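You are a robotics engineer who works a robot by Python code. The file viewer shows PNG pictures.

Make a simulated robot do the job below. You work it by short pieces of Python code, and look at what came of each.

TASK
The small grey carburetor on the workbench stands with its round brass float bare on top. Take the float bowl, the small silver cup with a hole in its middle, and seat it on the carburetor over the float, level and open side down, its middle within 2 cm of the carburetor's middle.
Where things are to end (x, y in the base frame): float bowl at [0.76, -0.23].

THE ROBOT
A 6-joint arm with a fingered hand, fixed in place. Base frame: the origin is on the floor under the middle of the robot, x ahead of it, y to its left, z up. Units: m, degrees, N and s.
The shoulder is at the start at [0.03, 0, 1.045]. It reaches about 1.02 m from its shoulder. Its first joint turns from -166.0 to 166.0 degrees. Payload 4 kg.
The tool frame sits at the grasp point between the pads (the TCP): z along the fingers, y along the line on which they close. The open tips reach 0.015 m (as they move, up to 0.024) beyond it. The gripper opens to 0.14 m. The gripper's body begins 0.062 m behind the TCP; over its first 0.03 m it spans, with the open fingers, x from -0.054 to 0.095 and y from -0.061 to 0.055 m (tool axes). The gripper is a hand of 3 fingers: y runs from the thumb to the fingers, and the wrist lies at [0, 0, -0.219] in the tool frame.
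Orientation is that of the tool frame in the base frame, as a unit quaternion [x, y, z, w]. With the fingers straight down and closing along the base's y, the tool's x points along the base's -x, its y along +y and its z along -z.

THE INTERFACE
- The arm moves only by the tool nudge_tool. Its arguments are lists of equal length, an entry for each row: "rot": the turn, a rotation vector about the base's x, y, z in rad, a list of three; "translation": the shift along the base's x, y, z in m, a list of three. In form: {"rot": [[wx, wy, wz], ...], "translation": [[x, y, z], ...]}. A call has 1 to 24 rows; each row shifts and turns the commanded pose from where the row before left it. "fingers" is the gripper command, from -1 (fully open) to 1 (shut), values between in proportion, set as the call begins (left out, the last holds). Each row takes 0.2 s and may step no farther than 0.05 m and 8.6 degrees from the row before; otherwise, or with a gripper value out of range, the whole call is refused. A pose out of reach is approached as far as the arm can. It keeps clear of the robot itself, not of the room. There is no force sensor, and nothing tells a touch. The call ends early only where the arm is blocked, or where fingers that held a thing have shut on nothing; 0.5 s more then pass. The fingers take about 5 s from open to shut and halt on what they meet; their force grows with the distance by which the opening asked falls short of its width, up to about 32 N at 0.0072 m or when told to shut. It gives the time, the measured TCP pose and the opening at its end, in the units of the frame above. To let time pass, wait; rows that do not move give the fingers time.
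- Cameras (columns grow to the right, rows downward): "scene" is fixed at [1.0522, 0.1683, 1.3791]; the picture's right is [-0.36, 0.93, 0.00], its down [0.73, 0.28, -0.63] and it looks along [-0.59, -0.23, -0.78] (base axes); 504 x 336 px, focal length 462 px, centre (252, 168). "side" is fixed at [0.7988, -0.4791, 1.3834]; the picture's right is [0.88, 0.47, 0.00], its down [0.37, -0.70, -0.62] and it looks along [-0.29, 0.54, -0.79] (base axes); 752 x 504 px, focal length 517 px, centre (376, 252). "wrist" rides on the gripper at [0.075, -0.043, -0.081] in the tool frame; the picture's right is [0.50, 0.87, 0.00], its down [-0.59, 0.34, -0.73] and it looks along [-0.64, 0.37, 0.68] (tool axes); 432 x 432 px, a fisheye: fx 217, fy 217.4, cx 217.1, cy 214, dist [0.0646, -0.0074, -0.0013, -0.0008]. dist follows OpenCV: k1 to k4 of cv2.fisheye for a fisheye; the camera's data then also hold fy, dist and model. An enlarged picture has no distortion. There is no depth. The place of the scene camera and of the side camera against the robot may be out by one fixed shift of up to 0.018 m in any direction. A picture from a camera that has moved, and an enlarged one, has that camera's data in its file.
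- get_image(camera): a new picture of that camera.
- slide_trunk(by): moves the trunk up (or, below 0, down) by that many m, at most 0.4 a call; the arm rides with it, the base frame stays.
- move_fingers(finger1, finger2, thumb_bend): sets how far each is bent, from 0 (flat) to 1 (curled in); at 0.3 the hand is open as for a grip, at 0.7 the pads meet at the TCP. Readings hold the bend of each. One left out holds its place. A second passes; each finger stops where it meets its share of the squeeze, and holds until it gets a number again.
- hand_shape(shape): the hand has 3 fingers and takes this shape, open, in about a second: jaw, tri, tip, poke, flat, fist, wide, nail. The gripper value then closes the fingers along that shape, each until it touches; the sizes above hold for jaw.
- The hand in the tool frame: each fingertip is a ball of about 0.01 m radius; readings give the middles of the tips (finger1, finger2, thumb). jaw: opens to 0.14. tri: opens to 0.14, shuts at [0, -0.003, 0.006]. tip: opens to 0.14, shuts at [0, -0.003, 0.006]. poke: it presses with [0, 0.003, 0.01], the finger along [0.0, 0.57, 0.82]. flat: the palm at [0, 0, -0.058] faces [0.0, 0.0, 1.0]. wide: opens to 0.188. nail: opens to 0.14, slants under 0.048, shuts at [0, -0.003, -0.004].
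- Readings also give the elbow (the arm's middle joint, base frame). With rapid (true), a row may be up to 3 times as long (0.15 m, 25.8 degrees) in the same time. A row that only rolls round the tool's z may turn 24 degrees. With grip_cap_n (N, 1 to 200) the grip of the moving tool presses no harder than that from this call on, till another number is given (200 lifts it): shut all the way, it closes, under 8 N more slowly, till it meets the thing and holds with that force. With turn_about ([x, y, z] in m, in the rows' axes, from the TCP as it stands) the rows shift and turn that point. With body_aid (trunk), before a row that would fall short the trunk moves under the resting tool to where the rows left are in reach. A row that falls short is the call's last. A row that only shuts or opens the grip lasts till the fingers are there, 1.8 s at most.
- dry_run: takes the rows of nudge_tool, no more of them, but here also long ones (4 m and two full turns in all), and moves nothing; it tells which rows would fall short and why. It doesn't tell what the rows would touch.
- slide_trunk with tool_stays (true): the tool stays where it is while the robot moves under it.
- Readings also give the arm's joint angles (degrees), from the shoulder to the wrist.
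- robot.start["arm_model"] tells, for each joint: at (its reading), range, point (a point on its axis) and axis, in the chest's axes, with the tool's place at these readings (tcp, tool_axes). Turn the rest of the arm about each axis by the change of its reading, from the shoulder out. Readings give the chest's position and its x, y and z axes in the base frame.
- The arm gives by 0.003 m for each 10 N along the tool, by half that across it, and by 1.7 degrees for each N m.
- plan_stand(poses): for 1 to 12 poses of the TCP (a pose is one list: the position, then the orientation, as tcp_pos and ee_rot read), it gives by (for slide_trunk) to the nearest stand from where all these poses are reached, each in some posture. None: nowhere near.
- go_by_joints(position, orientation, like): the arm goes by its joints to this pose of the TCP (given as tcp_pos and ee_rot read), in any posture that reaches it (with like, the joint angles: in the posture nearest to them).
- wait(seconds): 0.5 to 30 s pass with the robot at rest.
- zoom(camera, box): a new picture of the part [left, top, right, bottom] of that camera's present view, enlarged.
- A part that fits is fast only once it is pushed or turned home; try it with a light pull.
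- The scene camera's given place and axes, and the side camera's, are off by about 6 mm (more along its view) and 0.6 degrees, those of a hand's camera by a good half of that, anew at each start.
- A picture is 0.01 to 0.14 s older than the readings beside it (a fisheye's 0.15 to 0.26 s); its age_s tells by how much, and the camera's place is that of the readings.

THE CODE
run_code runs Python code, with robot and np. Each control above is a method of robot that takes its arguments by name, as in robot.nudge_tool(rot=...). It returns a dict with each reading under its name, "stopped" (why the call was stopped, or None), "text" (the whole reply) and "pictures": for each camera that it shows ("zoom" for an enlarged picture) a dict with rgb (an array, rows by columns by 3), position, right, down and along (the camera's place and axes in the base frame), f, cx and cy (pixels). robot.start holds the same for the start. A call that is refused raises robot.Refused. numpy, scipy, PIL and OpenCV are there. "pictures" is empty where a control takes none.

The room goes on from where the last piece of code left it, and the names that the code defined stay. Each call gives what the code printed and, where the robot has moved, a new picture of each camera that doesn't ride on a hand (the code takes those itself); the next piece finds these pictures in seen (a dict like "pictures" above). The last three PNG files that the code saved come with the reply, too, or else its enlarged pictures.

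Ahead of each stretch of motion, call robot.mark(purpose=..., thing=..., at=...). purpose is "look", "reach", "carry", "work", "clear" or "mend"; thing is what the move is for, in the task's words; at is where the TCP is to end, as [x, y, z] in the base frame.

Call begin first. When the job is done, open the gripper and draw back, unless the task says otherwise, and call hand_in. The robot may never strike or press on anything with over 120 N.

Request:
begin()

```text
The code runs in /workdir/runs/start0.
time_s: 0.0
tcp_pos: [0.5164, 0.2734, 0.915]
ee_rot: [0.0, 1.0, 0.0, 0.0]
finger_gap: 0.1399
shape: jaw
bend: [0.3, 0.3, 0.3]
fingertips: [[0.07, 0.0398, 0.0064], [-0.0706, 0.0403, 0.0065], [0.0001, -0.0801, 0.0055]]
joint angles: [-29.3, 33.2, 0.0, 129.6, 0.0, 90.1, -60.7]
elbow: [0.2026, 0.0987, 1.3518]
trunk travel left (down, up): [-0.045, 0.545]
chest position: [0.0009, 0.0013, 1.0457]
chest axes: [[1.0, 0.0004, -0.0002], [-0.0004, 1.0, -0.0002], [0.0002, 0.0002, 1.0]]
at 0 s; pictures: scene, side
```

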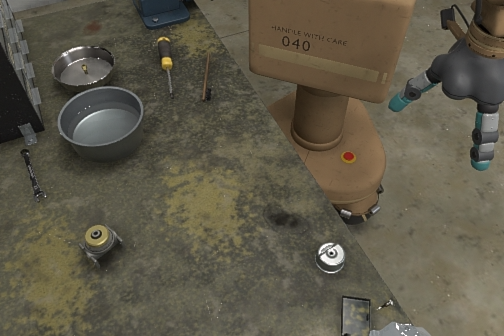

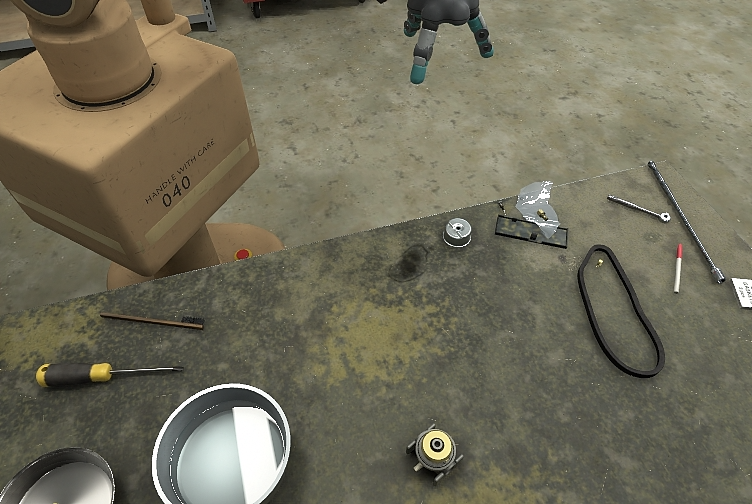

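```python
from PIL import Image
import json
print({k:v for k,v in robot.start.items() if k not in('pictures','text')})
for c,p in robot.start['pictures'].items(): print(c,{k:v for k,v in p.items() if k!='rgb'})
Z={}
def zm(name,cam,box):
    r=robot.zoom(camera=cam,box=box); p=r['pictures']['zoom']; Z[name]=p
    print(name,p['rgb'].shape,{k:v for k,v in p.items() if k!='rgb'}); return p
zm('sb','scene',[302,229,358,285]);zm('db','side',[429,204,485,260]);zm('sc','scene',[63,208,135,280]);zm('dc','side',[396,410,476,490])
Image.fromarray(np.hstack([Z['sb']['rgb'],Z['db']['rgb']])).save('a.png')
Image.fromarray(np.hstack([Z['sc']['rgb'],Z['dc']['rgb']])).save('b.png')
w=robot.get_image(camera='wrist')['pictures']['wrist'];Image.fromarray(w['rgb']).save('c.png')
print({k:v for k,v in w.items() if k!='rgb'})
```

```text
{'stopped': None, 'time_s': 0.0, 'tcp_pos': [0.5164, 0.2734, 0.915], 'ee_rot': [0.0, 1.0, 0.0, 0.0], 'finger_gap': 0.1399, 'shape': 'jaw', 'bend': [0.3, 0.3, 0.3], 'fingertips': [[0.07, 0.0398, 0.0064], [-0.0706, 0.0403, 0.0065], [0.0001, -0.0801, 0.0055]], 'joint angles': [-29.3, 33.2, 0.0, 129.6, 0.0, 90.1, -60.7], 'elbow': [0.2026, 0.0987, 1.3518], 'trunk travel left (down, up)': [-0.045, 0.545], 'chest position': [0.0009, 0.0013, 1.0457], 'chest axes': [[1.0, 0.0004, -0.0002], [-0.0004, 1.0, -0.0002], [0.0002, 0.0002, 1.0]], 'arm_model': {'at': [-29.31, 33.25, 0.0, 129.57, 0.05, 90.07, -60.66], 'range': [[-164.0, 164.0], [-52.0, 84.0], [0.0, 0.0], [28.0, 167.0], [-164.0, 164.0], [-115.0, 115.0], [-172.0, 172.0]], 'point': [[0.0298, -0.0001, -0.1654], [0.0298, -0.0002, 0.0003], [0.0819, 0.0291, 0.0916], [0.2037, 0.0975, 0.3047], [0.4296, 0.2243, 0.0908], [0.5168, 0.2732, 0.0908], [0.5167, 0.2733, 0.0258]], 'axis': [[0.0002, 0.0002, -1.0], [0.0, 0.0, 0.0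], [0.0, 0.0, 0.0], [0.0, 0.0, 0.0], [0.872, 0.4895, 0.0003], [-0.4895, 0.872, 0.0009], [-0.0013, 0.0003, -1.0]], 'slides': [False, False, False, False, False, False, False], 'tcp': [0.5165, 0.2733, -0.1283], 'tool_axes': [[-1.0, 0.0005, 0.0013], [0.0005, 1.0, 0.0003], [-0.0013, 0.0003, -1.0]]}}
scene {'position': array([1.0522, 0.1683, 1.3791]), 'right': array([-0.3588,  0.9334,  0.    ]), 'down': array([ 0.7254,  0.2789, -0.6293]), 'along': array([-0.5874, -0.2258, -0.7772]), 'f': 461.6, 'cx': 252.0, 'cy': 168.0, 'age_s': 0.069}
wrist {'position': array([0.4415, 0.232 , 0.9987]), 'right': array([-0.5002,  0.866 ,  0.002 ]), 'down': array([0.5891, 0.3386, 0.7338]), 'along': array([ 0.6347,  0.3682, -0.6794]), 'f': 217.0, 'cx': 217.1, 'cy': 214.0, 'fy': 217.4, 'dist': array([ 0.0646, -0.0074, -0.0013, -0.0008]), 'model': 'fisheye', 'age_s': 0.219}
side {'position': array([ 0.7988, -0.4791,  1.3834]), 'right': array([0.8821, 0.471 , 0.    ]), 'down': array([ 0.3712, -0.6952, -0.6156]), 'along': array([-0.29  ,  0.543 , -0.7881]), 'f': 517.0, 'cx': 376.0, 'cy': 252.0, 'age_s': 0.087}
sb (336, 504, 3) {'position': array([1.0522, 0.1683, 1.3791]), 'right': array([-0.3588,  0.9334,  0.    ]), 'down': array([ 0.7254,  0.2789, -0.6293]), 'along': array([-0.5874, -0.2258, -0.7772]), 'f': 2769.5, 'cx': -216.0, 'cy': -366.0, 'age_s': 0.069}
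db (504, 752, 3) {'position': array([ 0.7988, -0.4791,  1.3834]), 'right': array([0.8821, 0.471 , 0.    ]), 'down': array([ 0.3712, -0.6952, -0.6156]), 'along': array([-0.29  ,  0.543 , -0.7881]), 'f': 4653.2, 'cx': -353.0, 'cy': 432.0, 'age_s': 0.087}
sc (336, 504, 3) {'position': array([1.0522, 0.1683, 1.3791]), 'right': array([-0.3588,  0.9334,  0.    ]), 'down': array([ 0.7254,  0.2789, -0.6293]), 'along': array([-0.5874, -0.2258, -0.7772]), 'f': 2154.0, 'cx': 966.0, 'cy': -186.7, 'age_s': 0.069}
dc (504, 752, 3) {'position': array([ 0.7988, -0.4791,  1.3834]), 'right': array([0.8821, 0.471 , 0.    ]), 'down': array([ 0.3712, -0.6952, -0.6156]), 'along': array([-0.29  ,  0.543 , -0.7881]), 'f': 3257.2, 'cx': -2.0, 'cy': -995.4, 'age_s': 0.087}
Traceback (most recent call last):
  File "code1", line 11, in <module>
    Image.fromarray(np.hstack([Z['sb']['rgb'],Z['db']['rgb']])).save('a.png')
                    ~~~~~~~~~^^^^^^^^^^^^^^^^^^^^^^^^^^^^^^^^^
ValueError: all the input array dimensions except for the concatenation axis must match exactly, but along dimension 0, the array at index 0 has size 336 and the array at index 1 has size 504
at 0 s; pictures: 003_zoom.png, 004_zoom.png, 005_zoom.png
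```

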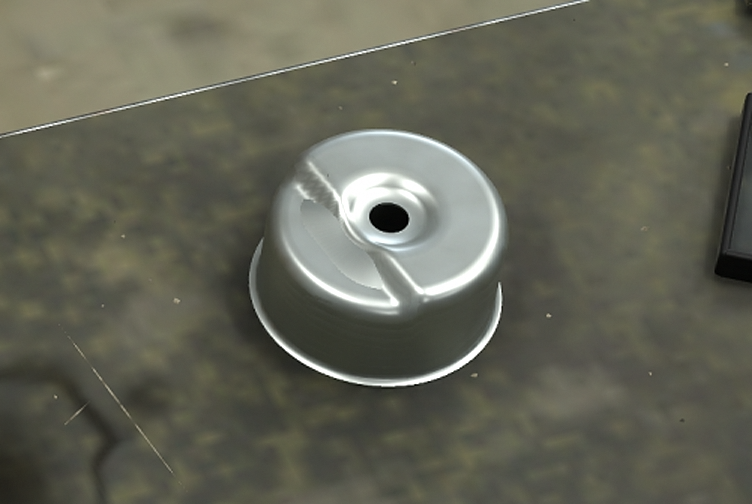

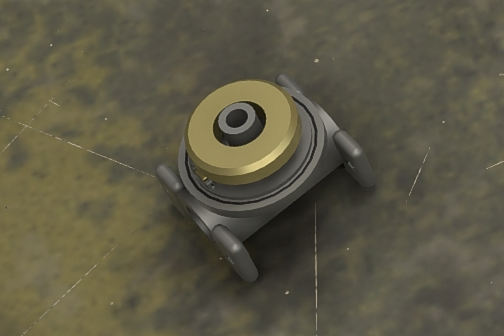

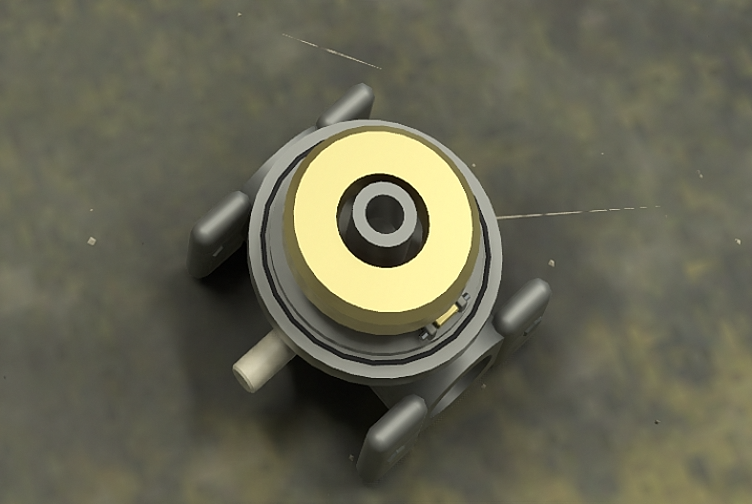

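```python
Image.fromarray(Z['sb']['rgb']).resize((1008,672),Image.LANCZOS).save('a.png')
Image.fromarray(Z['sc']['rgb']).resize((1008,672),Image.LANCZOS).save('b.png')
w=robot.get_image(camera='wrist')['pictures']['wrist'];Image.fromarray(w['rgb']).resize((864,864),Image.LANCZOS).save('c.png')
print({k:v for k,v in w.items() if k!='rgb'})
W0=w
```

```text
{'position': array([0.4415, 0.232 , 0.9987]), 'right': array([-0.5002,  0.866 ,  0.002 ]), 'down': array([0.5891, 0.3386, 0.7338]), 'along': array([ 0.6347,  0.3682, -0.6794]), 'f': 217.0, 'cx': 217.1, 'cy': 214.0, 'fy': 217.4, 'dist': array([ 0.0646, -0.0074, -0.0013, -0.0008]), 'model': 'fisheye', 'age_s': 0.219}
at 0 s; pictures: a.png, b.png, c.png
```

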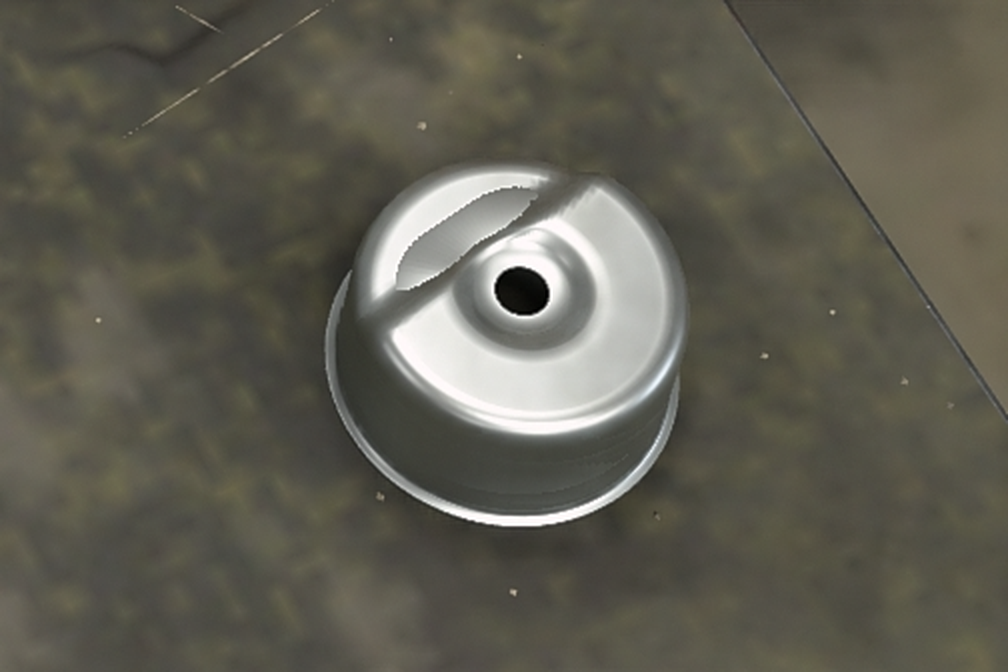

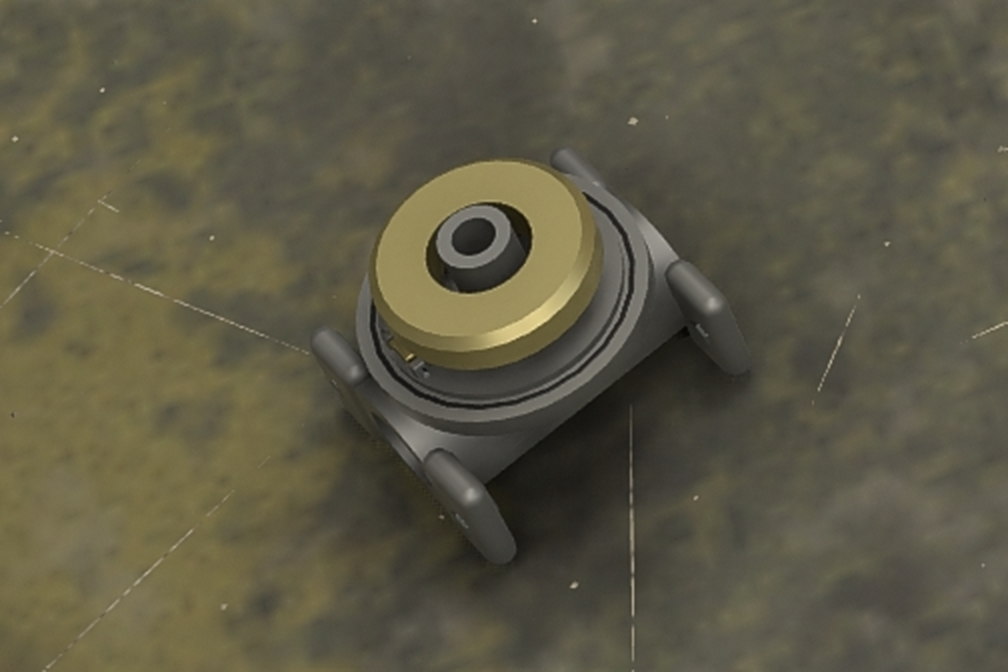

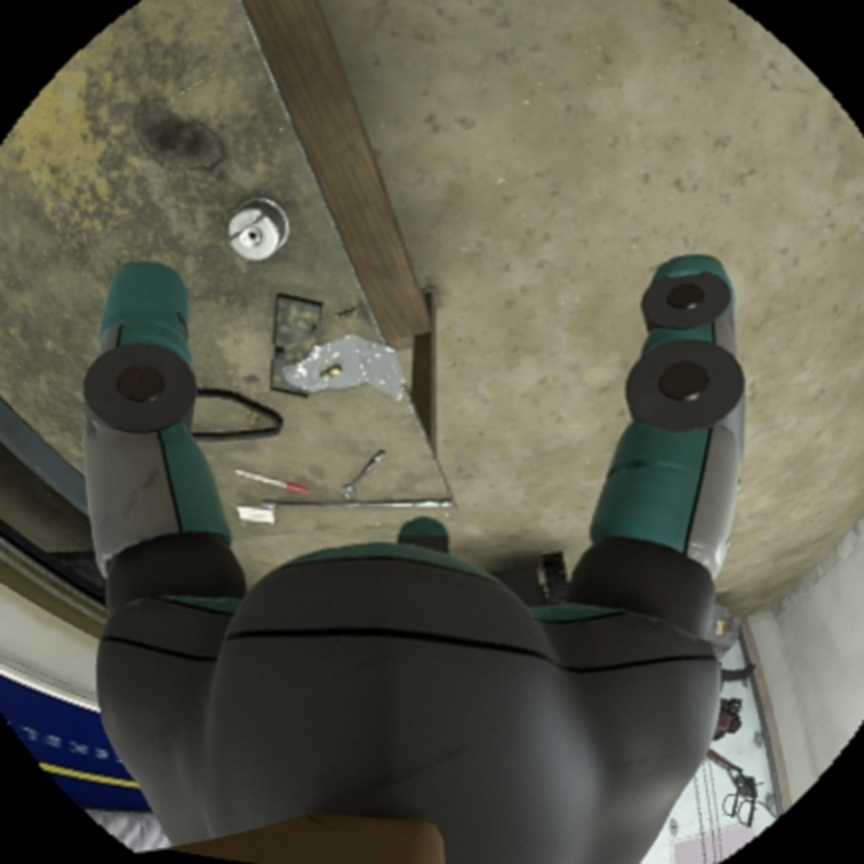

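```python
import cv2
from scipy.optimize import least_squares
from scipy.spatial.transform import Rotation as R
def ray(p,u,v):
    if p.get('model')=='fisheye':
        K=np.array([[p['f'],0,p['cx']],[0,p['fy'],p['cy']],[0,0,1.]])
        x,y=cv2.fisheye.undistortPoints(np.array([[[u,v]]],float),K,np.array(p['dist'],float))[0,0]
    else: x,y=(u-p['cx'])/p['f'],(v-p['cy'])/p['f']
    d=p['right']*x+p['down']*y+p['along']; return np.array(p['position']),d/np.linalg.norm(d)
def proj(p,X):
    X=np.atleast_2d(X)-p['position']; c=np.stack([X@p['right'],X@p['down'],X@p['along']],1)
    if p.get('model')=='fisheye':
        r=np.hypot(c[:,0],c[:,1]); th=np.arctan2(r,c[:,2]); k=p['dist']
        td=th*(1+k[0]*th**2+k[1]*th**4+k[2]*th**6+k[3]*th**8)
        return np.stack([p['cx']+p['f']*td*c[:,0]/r,p['cy']+p['fy']*td*c[:,1]/r],1)
    return np.stack([p['cx']+p['f']*c[:,0]/c[:,2],p['cy']+p['f']*c[:,1]/c[:,2]],1)
def tri(rays):
    A=np.zeros((3,3));b=np.zeros(3)
    for o,d in rays:
        M=np.eye(3)-np.outer(d,d);A+=M;b+=M@o
    X=np.linalg.solve(A,b)
    return X,[np.round((np.eye(3)-np.outer(d,d))@(o-X),4) for o,d in rays]
def onz(r,z): o,d=r; return o+d*(z-o[2])/d[2]
np.set_printoptions(precision=4,suppress=True)
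print('bowl',tri([ray(Z['sb'],260.75,145.25),ray(Z['db'],389,217.5)]))
print('bowl3',tri([ray(Z['sb'],260.75,145.25),ray(Z['db'],389,217.5),ray(W0,126,118)]))
print('carb',tri([ray(Z['sc'],236.75,118),ray(Z['dc'],384.5,214)]))
p=zm('wb','wrist',[93,79,165,151])
Image.fromarray(p['rgb']).resize((864,864),Image.LANCZOS).save('a.png')
```

```text
bowl (array([0.6333, 0.1558, 0.6451]), [array([-0.0033,  0.0014,  0.0019]), array([ 0.0033, -0.0014, -0.0019])])
bowl3 (array([0.6348, 0.1585, 0.6454]), [array([-0.0044, -0.0014,  0.0025]), array([ 0.0016, -0.0033, -0.0032]), array([0.0028, 0.0047, 0.0006])])
carb (array([ 0.7618, -0.2403,  0.6765]), [array([-0.004 ,  0.0016,  0.0007]), array([ 0.004 , -0.0016, -0.0007])])
wb (432, 432, 3) {'position': array([0.4415, 0.232 , 0.9987]), 'right': array([-0.5002,  0.866 ,  0.002 ]), 'down': array([0.5891, 0.3386, 0.7338]), 'along': array([ 0.6347,  0.3682, -0.6794]), 'f': 908.2, 'cx': 654.0, 'cy': 705.3, 'age_s': 0.219}
at 0 s; pictures: a.png
```

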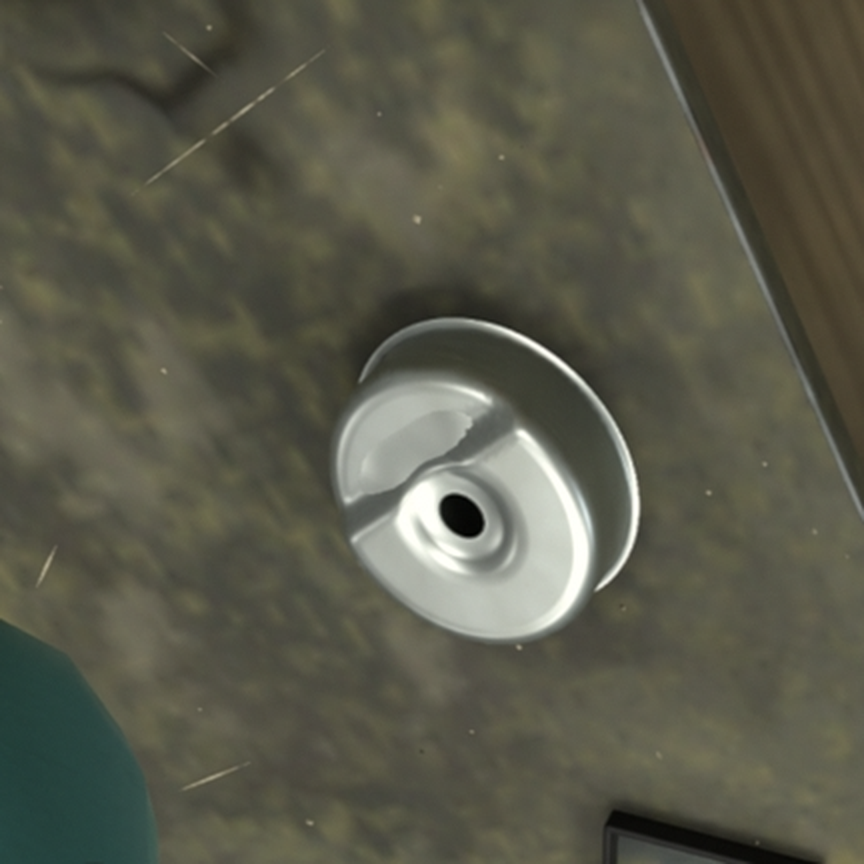

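```python
for n,a,b,c in [('s1',(421.5,126),(176.5,300.5),(417,219)),('s2',(764.5,355.5),(394.5,82.5),(708.5,492.5)),('s3',(380.5,496.5),(474,375),None),('s4',(513.5,592),(548.5,315),(518.5,647.5))]:
    print(n,tri([ray(Z['sb'],a[0]/2,a[1]/2),ray(Z['db'],*b)]))
    if c: print('  w',tri([ray(Z['sb'],a[0]/2,a[1]/2),ray(Z['db'],*b),ray(Z['wb'],c[0]/2,c[1]/2)]))
def zq(cam,box): return robot.zoom(camera=cam,box=[int(b) for b in box])['pictures']['zoom']
T={'scene':[],'side':[],'w0':[]}
for x in (0,140,280):
    for y in (20,122,224): T['scene'].append(zq('scene',[x,y,x+168,y+112]))
for x in (100,300,500):
    for y in (180,336): T['side'].append(zq('side',[x,y,x+251,y+168]))
for b in ([40,20,140,120],[80,90,180,190],[10,60,110,160],[100,170,200,270]): T['w0'].append(zq('wrist',b))
def rect(p,z,x0=0.3,x1=1.05,y0=-0.55,y1=0.55,s=0.0007):
    xs=np.arange(x0,x1,s);ys=np.arange(y0,y1,s)
    Y,X=np.meshgrid(ys,xs);P=np.stack([X.ravel(),Y.ravel(),np.full(X.size,z)],1)
    uv=proj(p,P).reshape(X.shape+(2,)).astype(np.float32)-0.5
    h,w=p['rgb'].shape[:2]
    m=(uv[...,0]>1)&(uv[...,0]<w-2)&(uv[...,1]>1)&(uv[...,1]<h-2)&(((P-p['position'])@p['along']).reshape(X.shape)>0)
    return cv2.remap(p['rgb'],uv[...,0],uv[...,1],cv2.INTER_LINEAR),m
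def mosaic(ps,z,**k):
    out=None
    for p in ps:
        im,m=rect(p,z,**k)
        if out is None: out=np.zeros_like(im);M=np.zeros_like(m)
        out[m]=im[m];M|=m
    return out,M
for n,f in zip(T,'abc'): Image.fromarray(mosaic(T[n],0.613)[0]).save(f+'.png')
```

```text
s1 (array([0.597 , 0.1334, 0.621 ]), [array([-0.0033,  0.0014,  0.0019]), array([ 0.0033, -0.0014, -0.0019])])
  w (array([0.5987, 0.1364, 0.6208]), [array([-0.0045, -0.0016,  0.0028]), array([ 0.0013, -0.0034, -0.003 ]), array([0.0033, 0.005 , 0.0002])])
s2 (array([0.6225, 0.1936, 0.6392]), [array([ 0.0004, -0.0001, -0.0002]), array([-0.0004,  0.0001,  0.0002])])
  w (array([0.6188, 0.1981, 0.6317]), [array([-0.0002, -0.0044, -0.0001]), array([0.0017, 0.0016, 0.001 ]), array([-0.0016,  0.0028, -0.001 ])])
s3 (array([0.6603, 0.1445, 0.6207]), [array([-0.0035,  0.0015,  0.0018]), array([ 0.0035, -0.0015, -0.0018])])
s4 (array([0.6682, 0.167 , 0.621 ]), [array([-0.0035,  0.0014,  0.0018]), array([ 0.0035, -0.0014, -0.0018])])
  w (array([0.6695, 0.1699, 0.621 ]), [array([-0.0045, -0.0014,  0.0023]), array([ 0.002 , -0.0033, -0.0031]), array([0.0025, 0.0047, 0.0008])])
at 0 s; pictures: a.png, b.png, c.png
```

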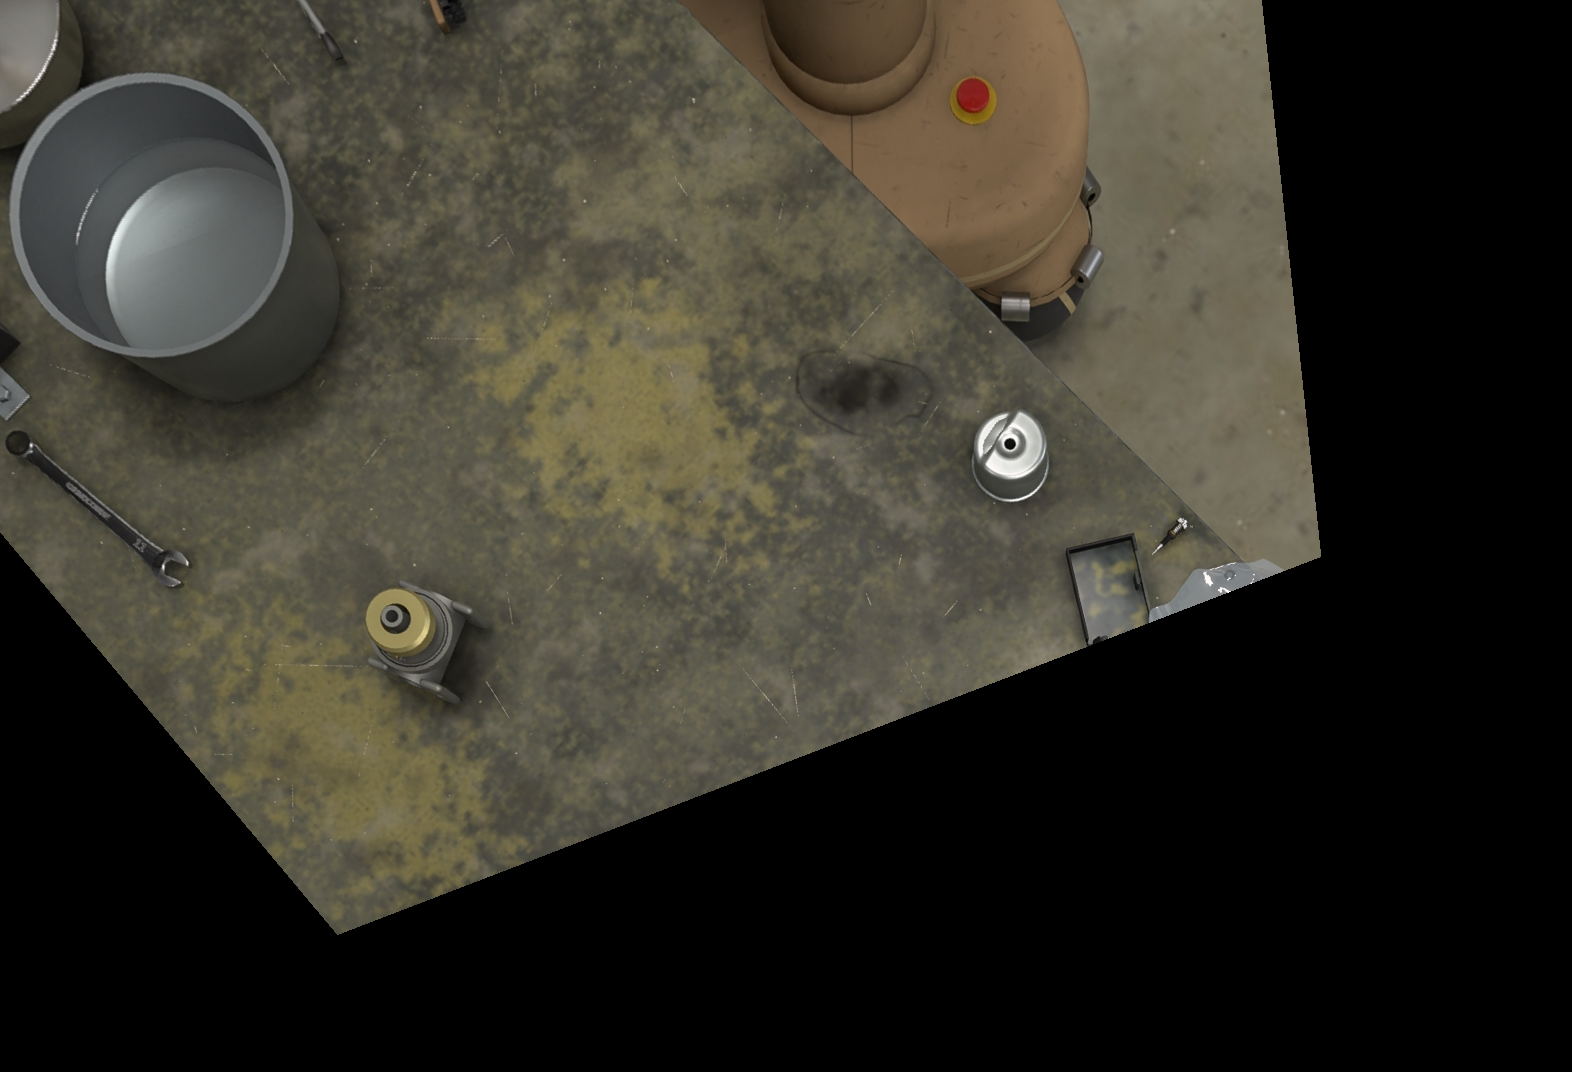

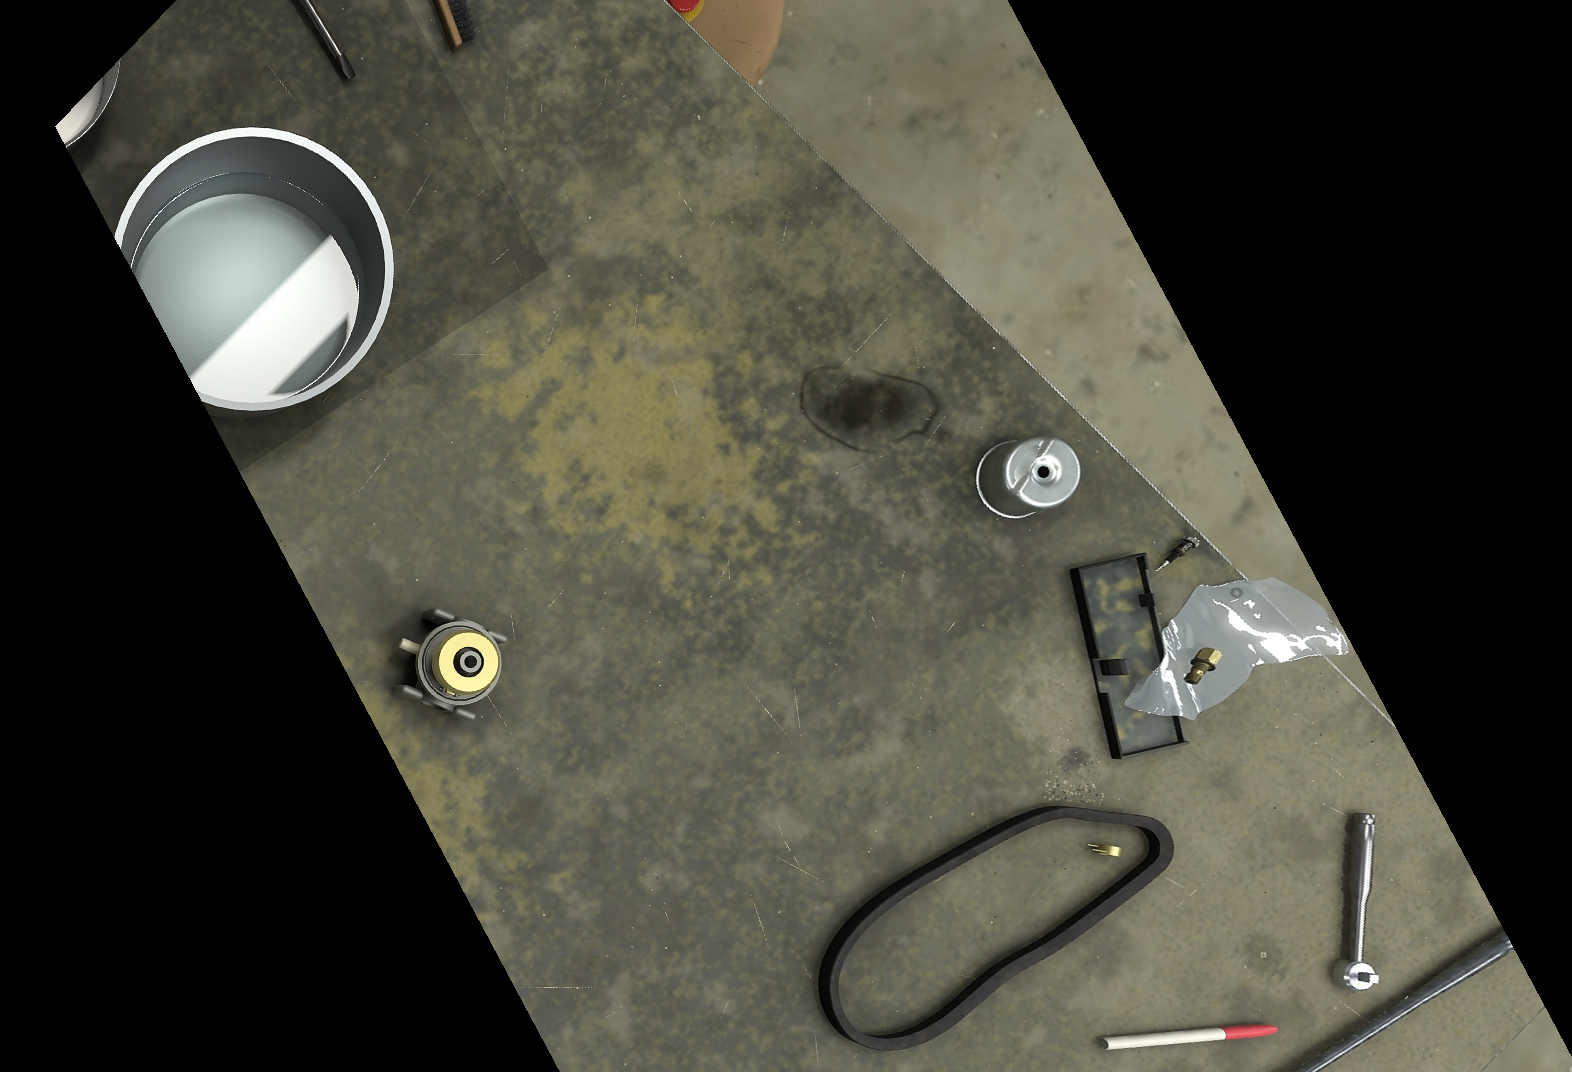

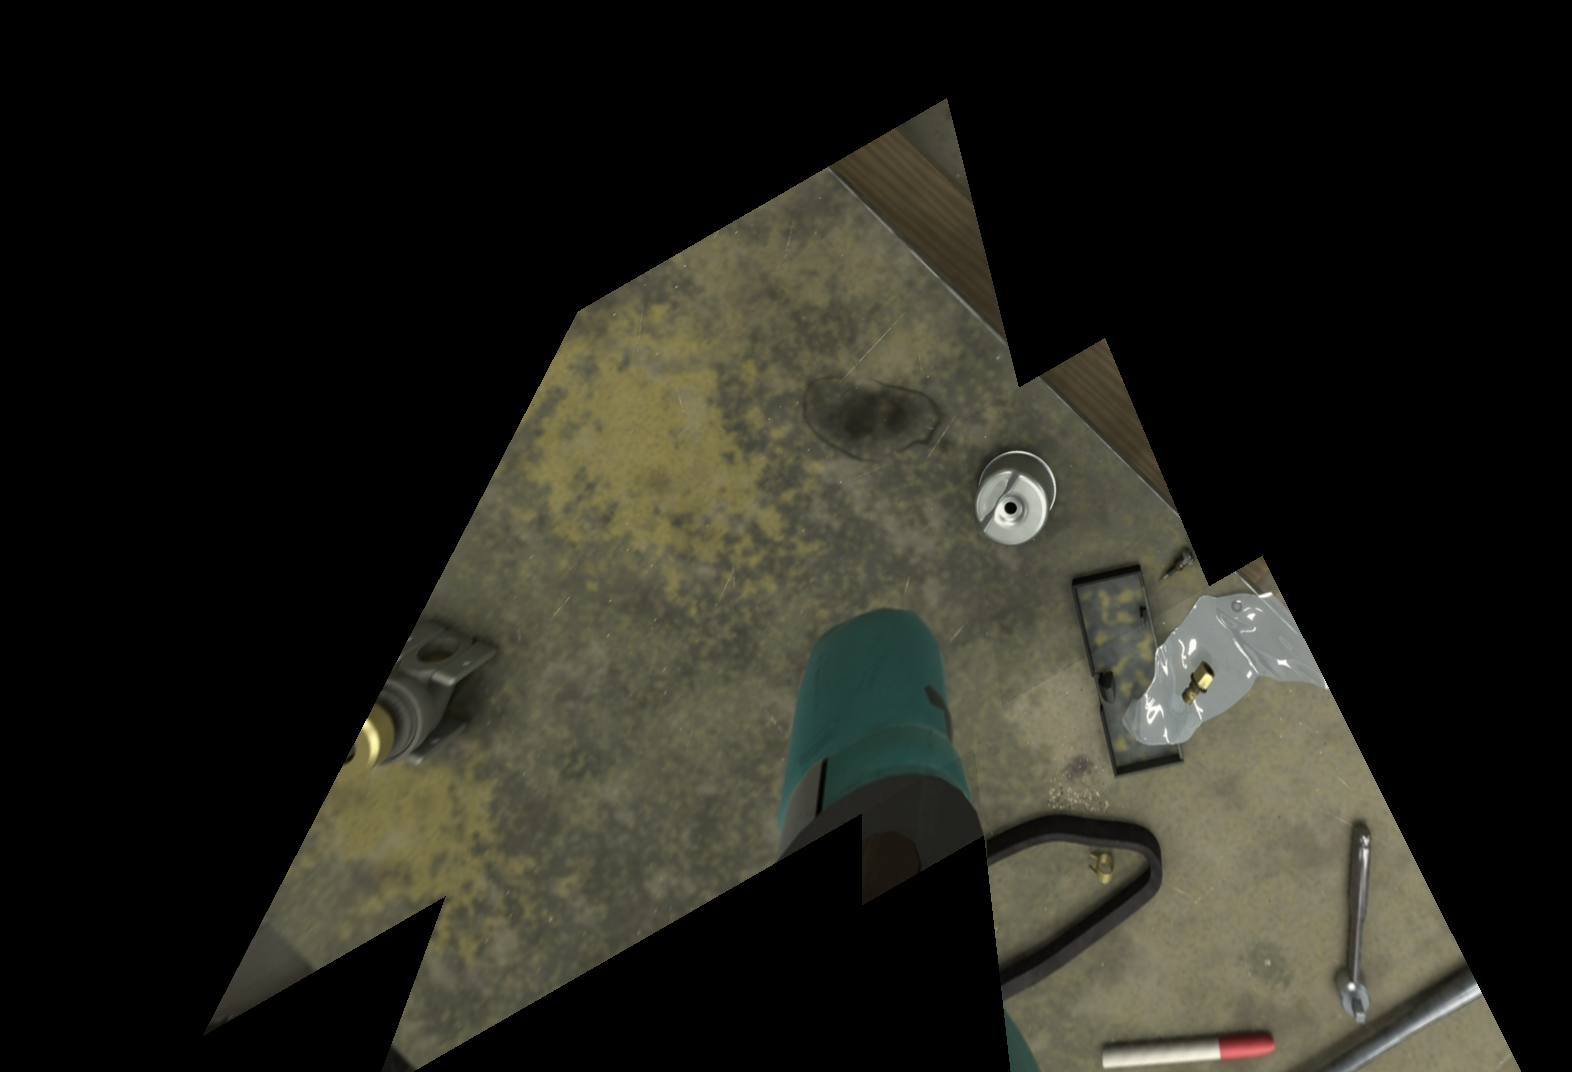

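```python
def CM(p):
    M=np.stack([p['right'],p['down'],p['along']],1); U,_,Vt=np.linalg.svd(M); return U@Vt
PAR={'z':np.array([0.62]),'shift':np.zeros(3),'scene':np.zeros(6),'side':np.zeros(6),'mount':np.zeros(6),'w0':np.zeros(6)}
def campose(view,p,P):
    M=CM(p);o=np.array(p['position'])
    if view in('scene','side'):
        q=P[view]; return o+P['shift']+M@q[:3], M@R.from_rotvec(q[3:]).as_matrix()
    q=P['mount'];e=P.get(view,np.zeros(6))
    return o+M@q[:3]+e[:3], R.from_rotvec(e[3:]).as_matrix()@M@R.from_rotvec(q[3:]).as_matrix()
def cor(view,p):
    o,M=campose(view,p,PAR); q=dict(p); q.update(position=o,right=M[:,0],down=M[:,1],along=M[:,2]); return q
def prep(im):
    g=im.astype(np.float32); g=0.5*g[...,0]+0.5*g[...,1]
    return cv2.GaussianBlur(g,(0,0),1.0)-cv2.GaussianBlur(g,(0,0),8)
OBS={}
def match(a,b,srch=30,half=20,step=30,thr=0.8,**k):
    kk=dict(x0=0.3,x1=1.05,y0=-0.55,y1=0.55,s=0.0007);kk.update(k);z=PAR['z'][0]
    pa=[cor(a,p) for p in T[a]];pb=[cor(b,p) for p in T[b]]
    A,ma=mosaic(pa,z,**kk);B,mb=mosaic(pb,z,**kk);A=prep(A);B=prep(B);out=[]
    m=half+srch
    for i in range(m,A.shape[0]-m,step):
        for j in range(m,A.shape[1]-m,step):
            if not ma[i-half-5:i+half+6,j-half-5:j+half+6].all() or not mb[i-m:i+m+1,j-m:j+m+1].all(): continue
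            t=A[i-half:i+half+1,j-half:j+half+1]
            if t.std()>12 or t.std()<1: continue
            c=cv2.matchTemplate(B[i-m:i+m+1,j-m:j+m+1],t,cv2.TM_CCOEFF_NORMED)
            u,v=np.unravel_index(c.argmax(),c.shape)
            if c.max()<thr or min(u,v)<1 or max(u,v)>2*srch-1: continue
            du=0.5*(c[u-1,v]-c[u+1,v])/(c[u-1,v]-2*c[u,v]+c[u+1,v]);dv=0.5*(c[u,v-1]-c[u,v+1])/(c[u,v-1]-2*c[u,v]+c[u,v+1])
            Xa=np.array([kk['x0']+i*kk['s'],kk['y0']+j*kk['s'],z]);Xb=Xa+kk['s']*np.array([u+du-srch,v+dv-srch,0])
            out.append(np.r_[CM(pa[0]).T@(Xa-pa[0]['position']),CM(pb[0]).T@(Xb-pb[0]['position'])])
    OBS[a,b]=np.array(out);print(a,b,len(out))
PTS={'hole':[('scene',Z['sb'],260.75+.25,145.25+.25),('side',Z['db'],389.5,218),('w0',Z['wb'],231,257.8)],
     'post':[('scene',Z['sc'],237,118.25),('side',Z['dc'],385,214.5)]}
SIG={'z':np.array([1.]),'shift':np.full(3,0.008),'scene':np.r_[.004,.004,.007,[np.radians(.45)]*3],'side':np.r_[.004,.004,.007,[np.radians(.45)]*3],'mount':np.r_[.0022,.0022,.004,[np.radians(.25)]*3]}
def ba():
    keys=list(PAR);sz=np.cumsum([0]+[len(PAR[k]) for k in keys])
    un=lambda x:{k:x[sz[i]:sz[i+1]] for i,k in enumerate(keys)}
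    def parts(P):
        o={}
        for (a,b),D in OBS.items():
            if len(D)==0: continue
            X=[]
            for v,d in((a,D[:,:3]),(b,D[:,3:])):
                c,M=campose(v,T[v][0],P);d=d@M.T;X.append(c+d*((P['z'][0]-c[2])/d[:,2])[:,None])
            o[a,b]=(X[0]-X[1])[:,:2]
        return o
    def f(x):
        P=un(x);r=[]
        for e in parts(P).values():
            e=e.ravel()/0.0003; r.append(np.sign(e)*np.sqrt(np.log1p(e*e)))
        for k in keys:
            if k!='z': r.append(P[k]/SIG.get(k,np.r_[[.0005]*3,[np.radians(.1)]*3]))
        return np.concatenate(r)
    s=least_squares(f,np.concatenate([PAR[k] for k in keys]),x_scale=0.001)
    PAR.update(un(s.x));sd=un(np.sqrt(np.diag(np.linalg.inv(s.jac.T@s.jac))))
    for k in keys: print(k,PAR[k],'+-',sd[k])
    for k,e in parts(PAR).items(): print(k,'median err mm',1000*np.median(np.linalg.norm(e,axis=1)))
    for n,L in PTS.items(): print(n,tri([ray(cor(v,p),u,w) for v,p,u,w in L]))
match('scene','side');match('w0','side');match('w0','scene');ba()
```

```text
scene side 420
w0 side 331
w0 scene 215
z [0.621] +- [0.0044]
shift [ 0.0012  0.0049 -0.002 ] +- [0.0047 0.0044 0.0044]
scene [-0.0028 -0.0011  0.0001 -0.0087  0.0006  0.0022] +- [0.0032 0.0031 0.0049 0.0002 0.002  0.0025]
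side [ 0.002  -0.0022  0.0092  0.0016  0.0022 -0.0018] +- [0.0033 0.0031 0.005  0.0003 0.002  0.0025]
mount [-0.0003 -0.0001 -0.001  -0.0011 -0.0015 -0.0031] +- [0.0021 0.0021 0.0036 0.0016 0.0026 0.0025]
w0 [-0.     -0.      0.     -0.0004 -0.0004  0.0002] +- [0.0005 0.0005 0.0005 0.0016 0.0016 0.0017]
('scene', 'side') median err mm 0.050495280318266035
('w0', 'side') median err mm 0.08868219274726653
('w0', 'scene') median err mm 0.09318246856837167
hole (array([0.6392, 0.1617, 0.6448]), [array([-0., -0.,  0.]), array([0.0001, 0.    , 0.    ]), array([-0.0001, -0.    , -0.    ])])
post (array([ 0.7669, -0.231 ,  0.6785]), [array([-0.0001,  0.    ,  0.    ]), array([ 0.0001, -0.    , -0.    ])])
at 0 s; pictures: none, as the robot has not moved
```

```python
from PIL import ImageDraw
def P3(n): return tri([ray(cor(v,p),u,w) for v,p,u,w in PTS[n]])[0]
def circ(c,r,z,n=90):
    t=np.linspace(0,2*np.pi,n,endpoint=False);return np.stack([c[0]+r*np.cos(t),c[1]+r*np.sin(t),np.full(n,z)],1)
def fitc(L,x0,fix=None):
    def f(x):
        c=x[:2] if fix is None else fix
        return [np.linalg.norm(onz(ray(cor(v,p),u/s,w/s),x[2])[:2]-c[:2])-x[3] for v,p,s,pts in L for u,w in pts]
    s=least_squares(f,x0,x_scale=.001);return s.x,np.abs(s.fun).max()
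H=P3('hole');C=P3('post');zt=PAR['z'][0]
rim=[('side',Z['db'],1,[(249,281),(262,322),(300,362),(388,387),(480,346),(502,305)]),('scene',Z['sb'],2,[(325,355),(350,272),(525,528),(679,400),(400,484),(620,497)]),('w0',Z['wb'],2,[(450,317),(639,500),(597,590),(361,378),(560,358)])]
print('rim',fitc(rim,[H[0],H[1],zt,.027]))
fl=[('side',Z['dc'],1,[(294,220),(473,222),(383,131),(383,313)]),('scene',Z['sc'],2,[(375,272),(585,225),(500,161),(460,337)])]
print('float top',fitc(fl,[C[0],C[1],.67,.02],C))
fg=[('side',Z['dc'],1,[(247,248),(501,250),(375,379),(375,120)]),('scene',Z['sc'],2,[(357,325),(650,270),(475,421)])]
print('flange',fitc(fg,[C[0],C[1],.65,.027],C))
for a,b in(((441,459),(536,289)),((323,339),(412,404)),((679,269),(327,120))):
    print('ear',tri([ray(cor('scene',Z['sc']),a[0]/2,a[1]/2),ray(cor('side',Z['dc']),*b)]))
def show(v,p,curves,fn,sc=2):
    im=Image.fromarray(p['rgb']);im=im.resize((int(im.width*sc),int(im.height*sc)),Image.LANCZOS);d=ImageDraw.Draw(im)
    for P,col in curves:
        for u,w in proj(cor(v,p),P)*sc: d.ellipse([u-1,w-1,u+.5,w+.5],fill=col)
    im.save(fn)
cv=[(circ(H,.027,zt+.0005),'red'),(circ(H,.025,zt+.026),'cyan'),(circ(H,.022,zt+.029),'yellow')]
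show('side',Z['db'],cv,'a.png');show('scene',Z['sb'],cv,'b.png');show('w0',Z['wb'],cv,'c.png')
```

```text
rim (array([0.639 , 0.1619, 0.6219, 0.0265]), np.float64(0.0006863282993593983))
float top (array([ 0.7669, -7.542 ,  0.6744,  0.019 ]), np.float64(0.0004291432618015595))
flange (array([ 0.7669, -7.4541,  0.6573,  0.0273]), np.float64(0.00039839443395084037))
ear (array([ 0.8009, -0.2228,  0.6569]), [array([-0.,  0.,  0.]), array([ 0., -0., -0.])])
ear (array([ 0.7872, -0.2572,  0.6576]), [array([ 0.0003, -0.0001, -0.    ]), array([-0.0003,  0.0001,  0.    ])])
ear (array([ 0.7459, -0.2076,  0.6474]), [array([ 0.0002, -0.0001, -0.    ]), array([-0.0002,  0.0001,  0.    ])])
at 0 s; pictures: a.png, b.png, c.png
```

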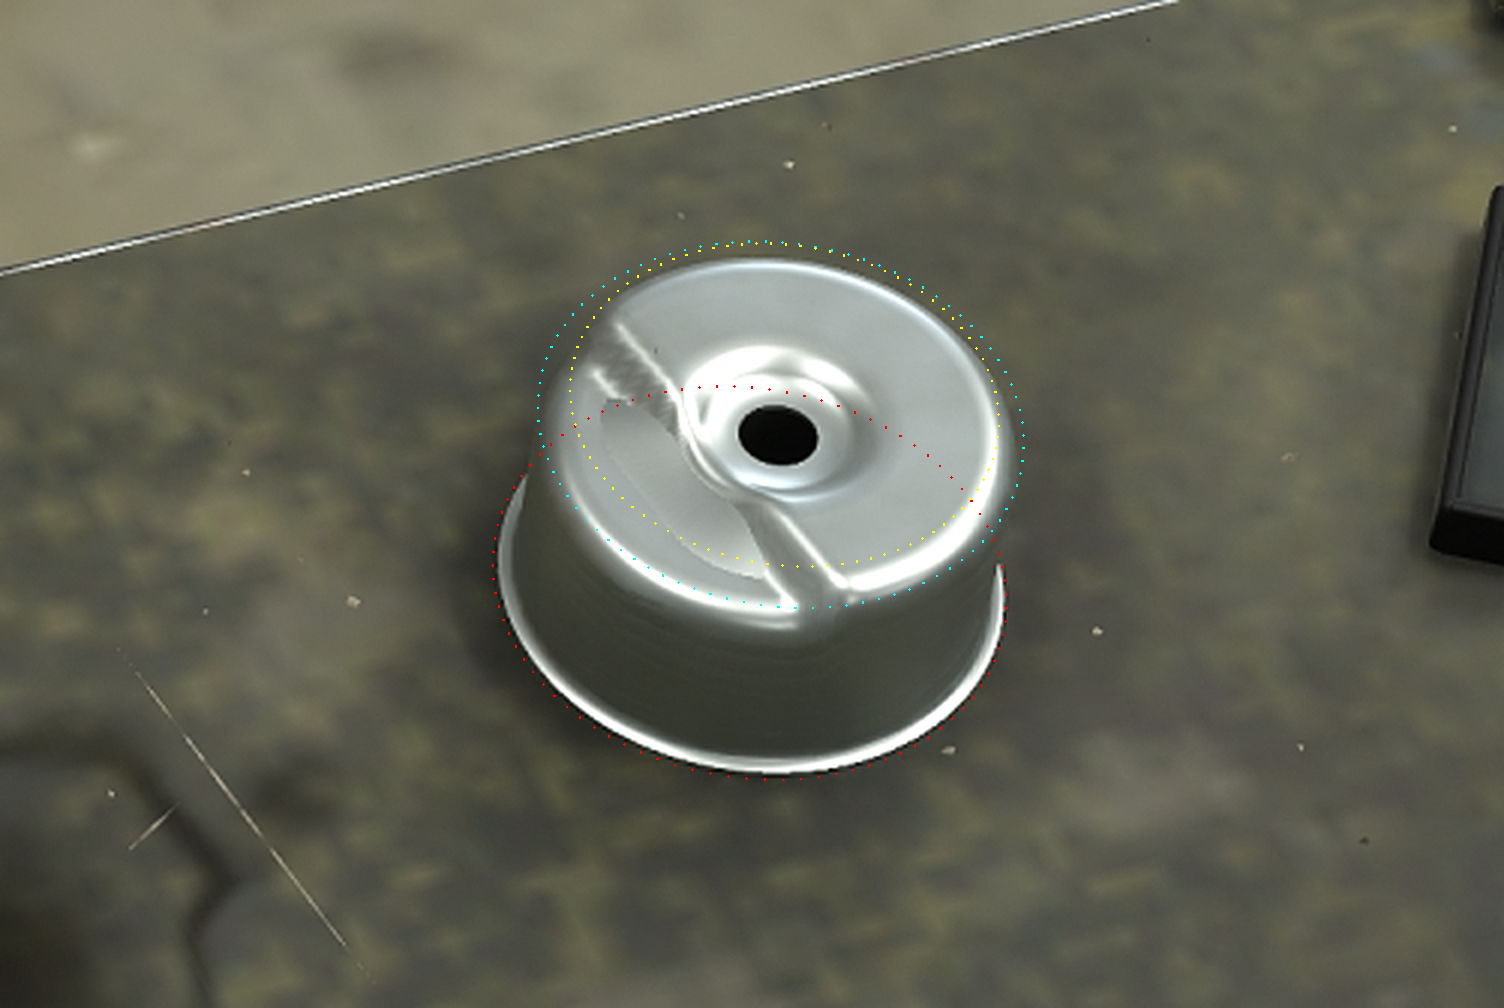

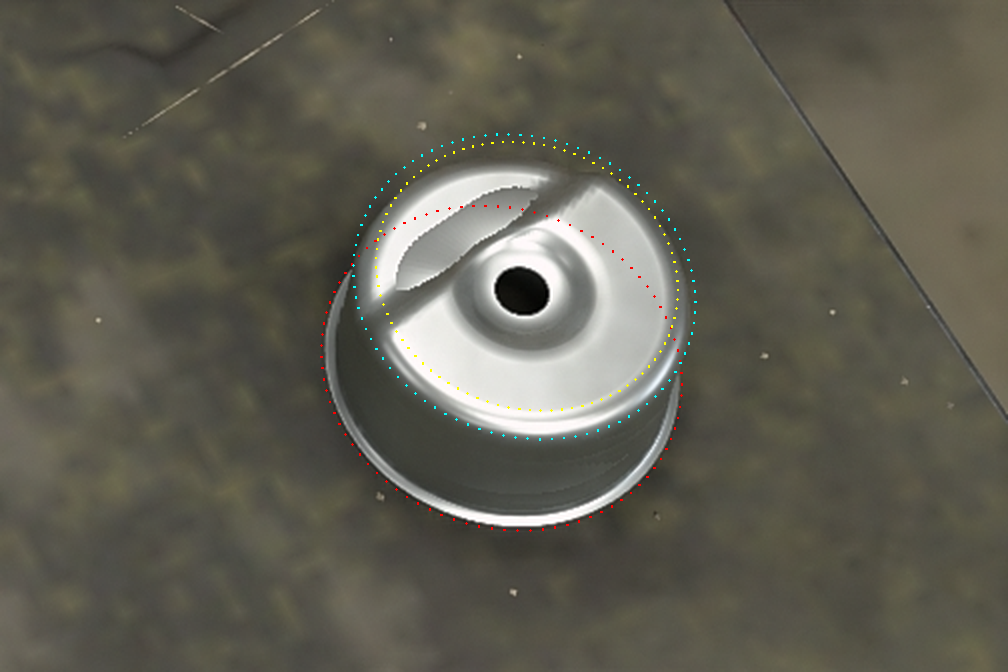

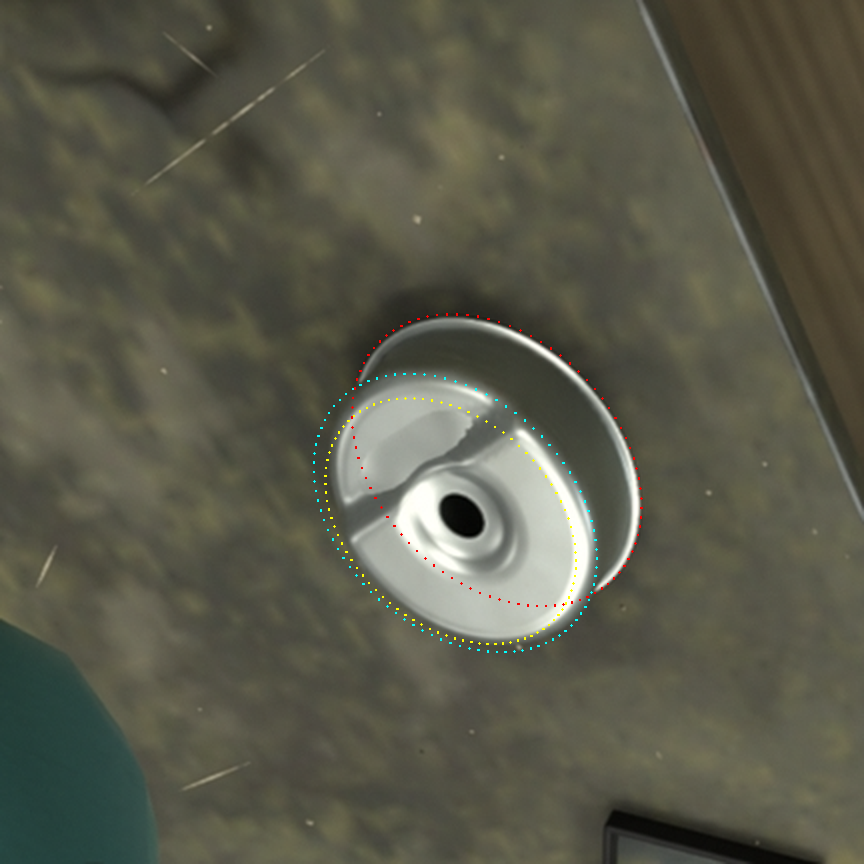

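```python
def quat(yaw): return (R.from_euler('z',yaw,degrees=True)*R.from_quat([0,1,0,0])).as_quat()
p0=np.array(robot.start['tcp_pos'])
pts=[p0,np.array([.639,.162,.71]),np.array([.639,.162,.648]),np.array([.639,.162,.75]),np.array([.766,-.231,.75]),np.array([.766,-.231,.684])]
print(robot.dry_run(rot=[[0,0,np.radians(-50)]]+[[0,0,0]]*4,translation=np.diff(pts,axis=0).tolist())['text'])
zm('sf','scene',[380,55,504,175]);zm('df','side',[395,0,515,90])
def tipcurves(r):
    Rm=R.from_quat(r['ee_rot']);out=[]
    for t in r['fingertips']:
        c=np.array(r['tcp_pos'])+Rm.apply(t)
        out+= [(circ(c,.01,c[2],30),'red'),(np.array([c-[0,0,k*.002] for k in range(6)]),'yellow')]
    return out
show('scene',Z['sf'],tipcurves(robot.start),'a.png',3);show('side',Z['df'],tipcurves(robot.start),'b.png');show('w0',W0,tipcurves(robot.start),'c.png',3)
```

```text
would fall short: row 5 (row 5: joint 2 at its end (1 is at the shoulder); short by 0.044 m and 0.0 degrees; no clear posture reaches the last pose from here; it does with the tool turned by [-1.0, -15.0, 0.0] degrees about the base axes; with body_aid the robot looks for a place from which the rows are in reach)
fingertips at the last pose, as now bent (base frame): [[0.752, -0.152, 0.68], [0.842, -0.259, 0.68], [0.705, -0.282, 0.68]]
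sf (336, 504, 3) {'position': array([1.0522, 0.1683, 1.3791]), 'right': array([-0.3588,  0.9334,  0.    ]), 'down': array([ 0.7254,  0.2789, -0.6293]), 'along': array([-0.5874, -0.2258, -0.7772]), 'f': 1292.4, 'cx': -201.6, 'cy': 316.4, 'age_s': 0.069}
df (504, 752, 3) {'position': array([ 0.7988, -0.4791,  1.3834]), 'right': array([0.8821, 0.471 , 0.    ]), 'down': array([ 0.3712, -0.6952, -0.6156]), 'along': array([-0.29  ,  0.543 , -0.7881]), 'f': 2895.3, 'cx': -66.4, 'cy': 1411.2, 'age_s': 0.087}
at 0 s; pictures: scene, side, a.png, b.png, c.png
```

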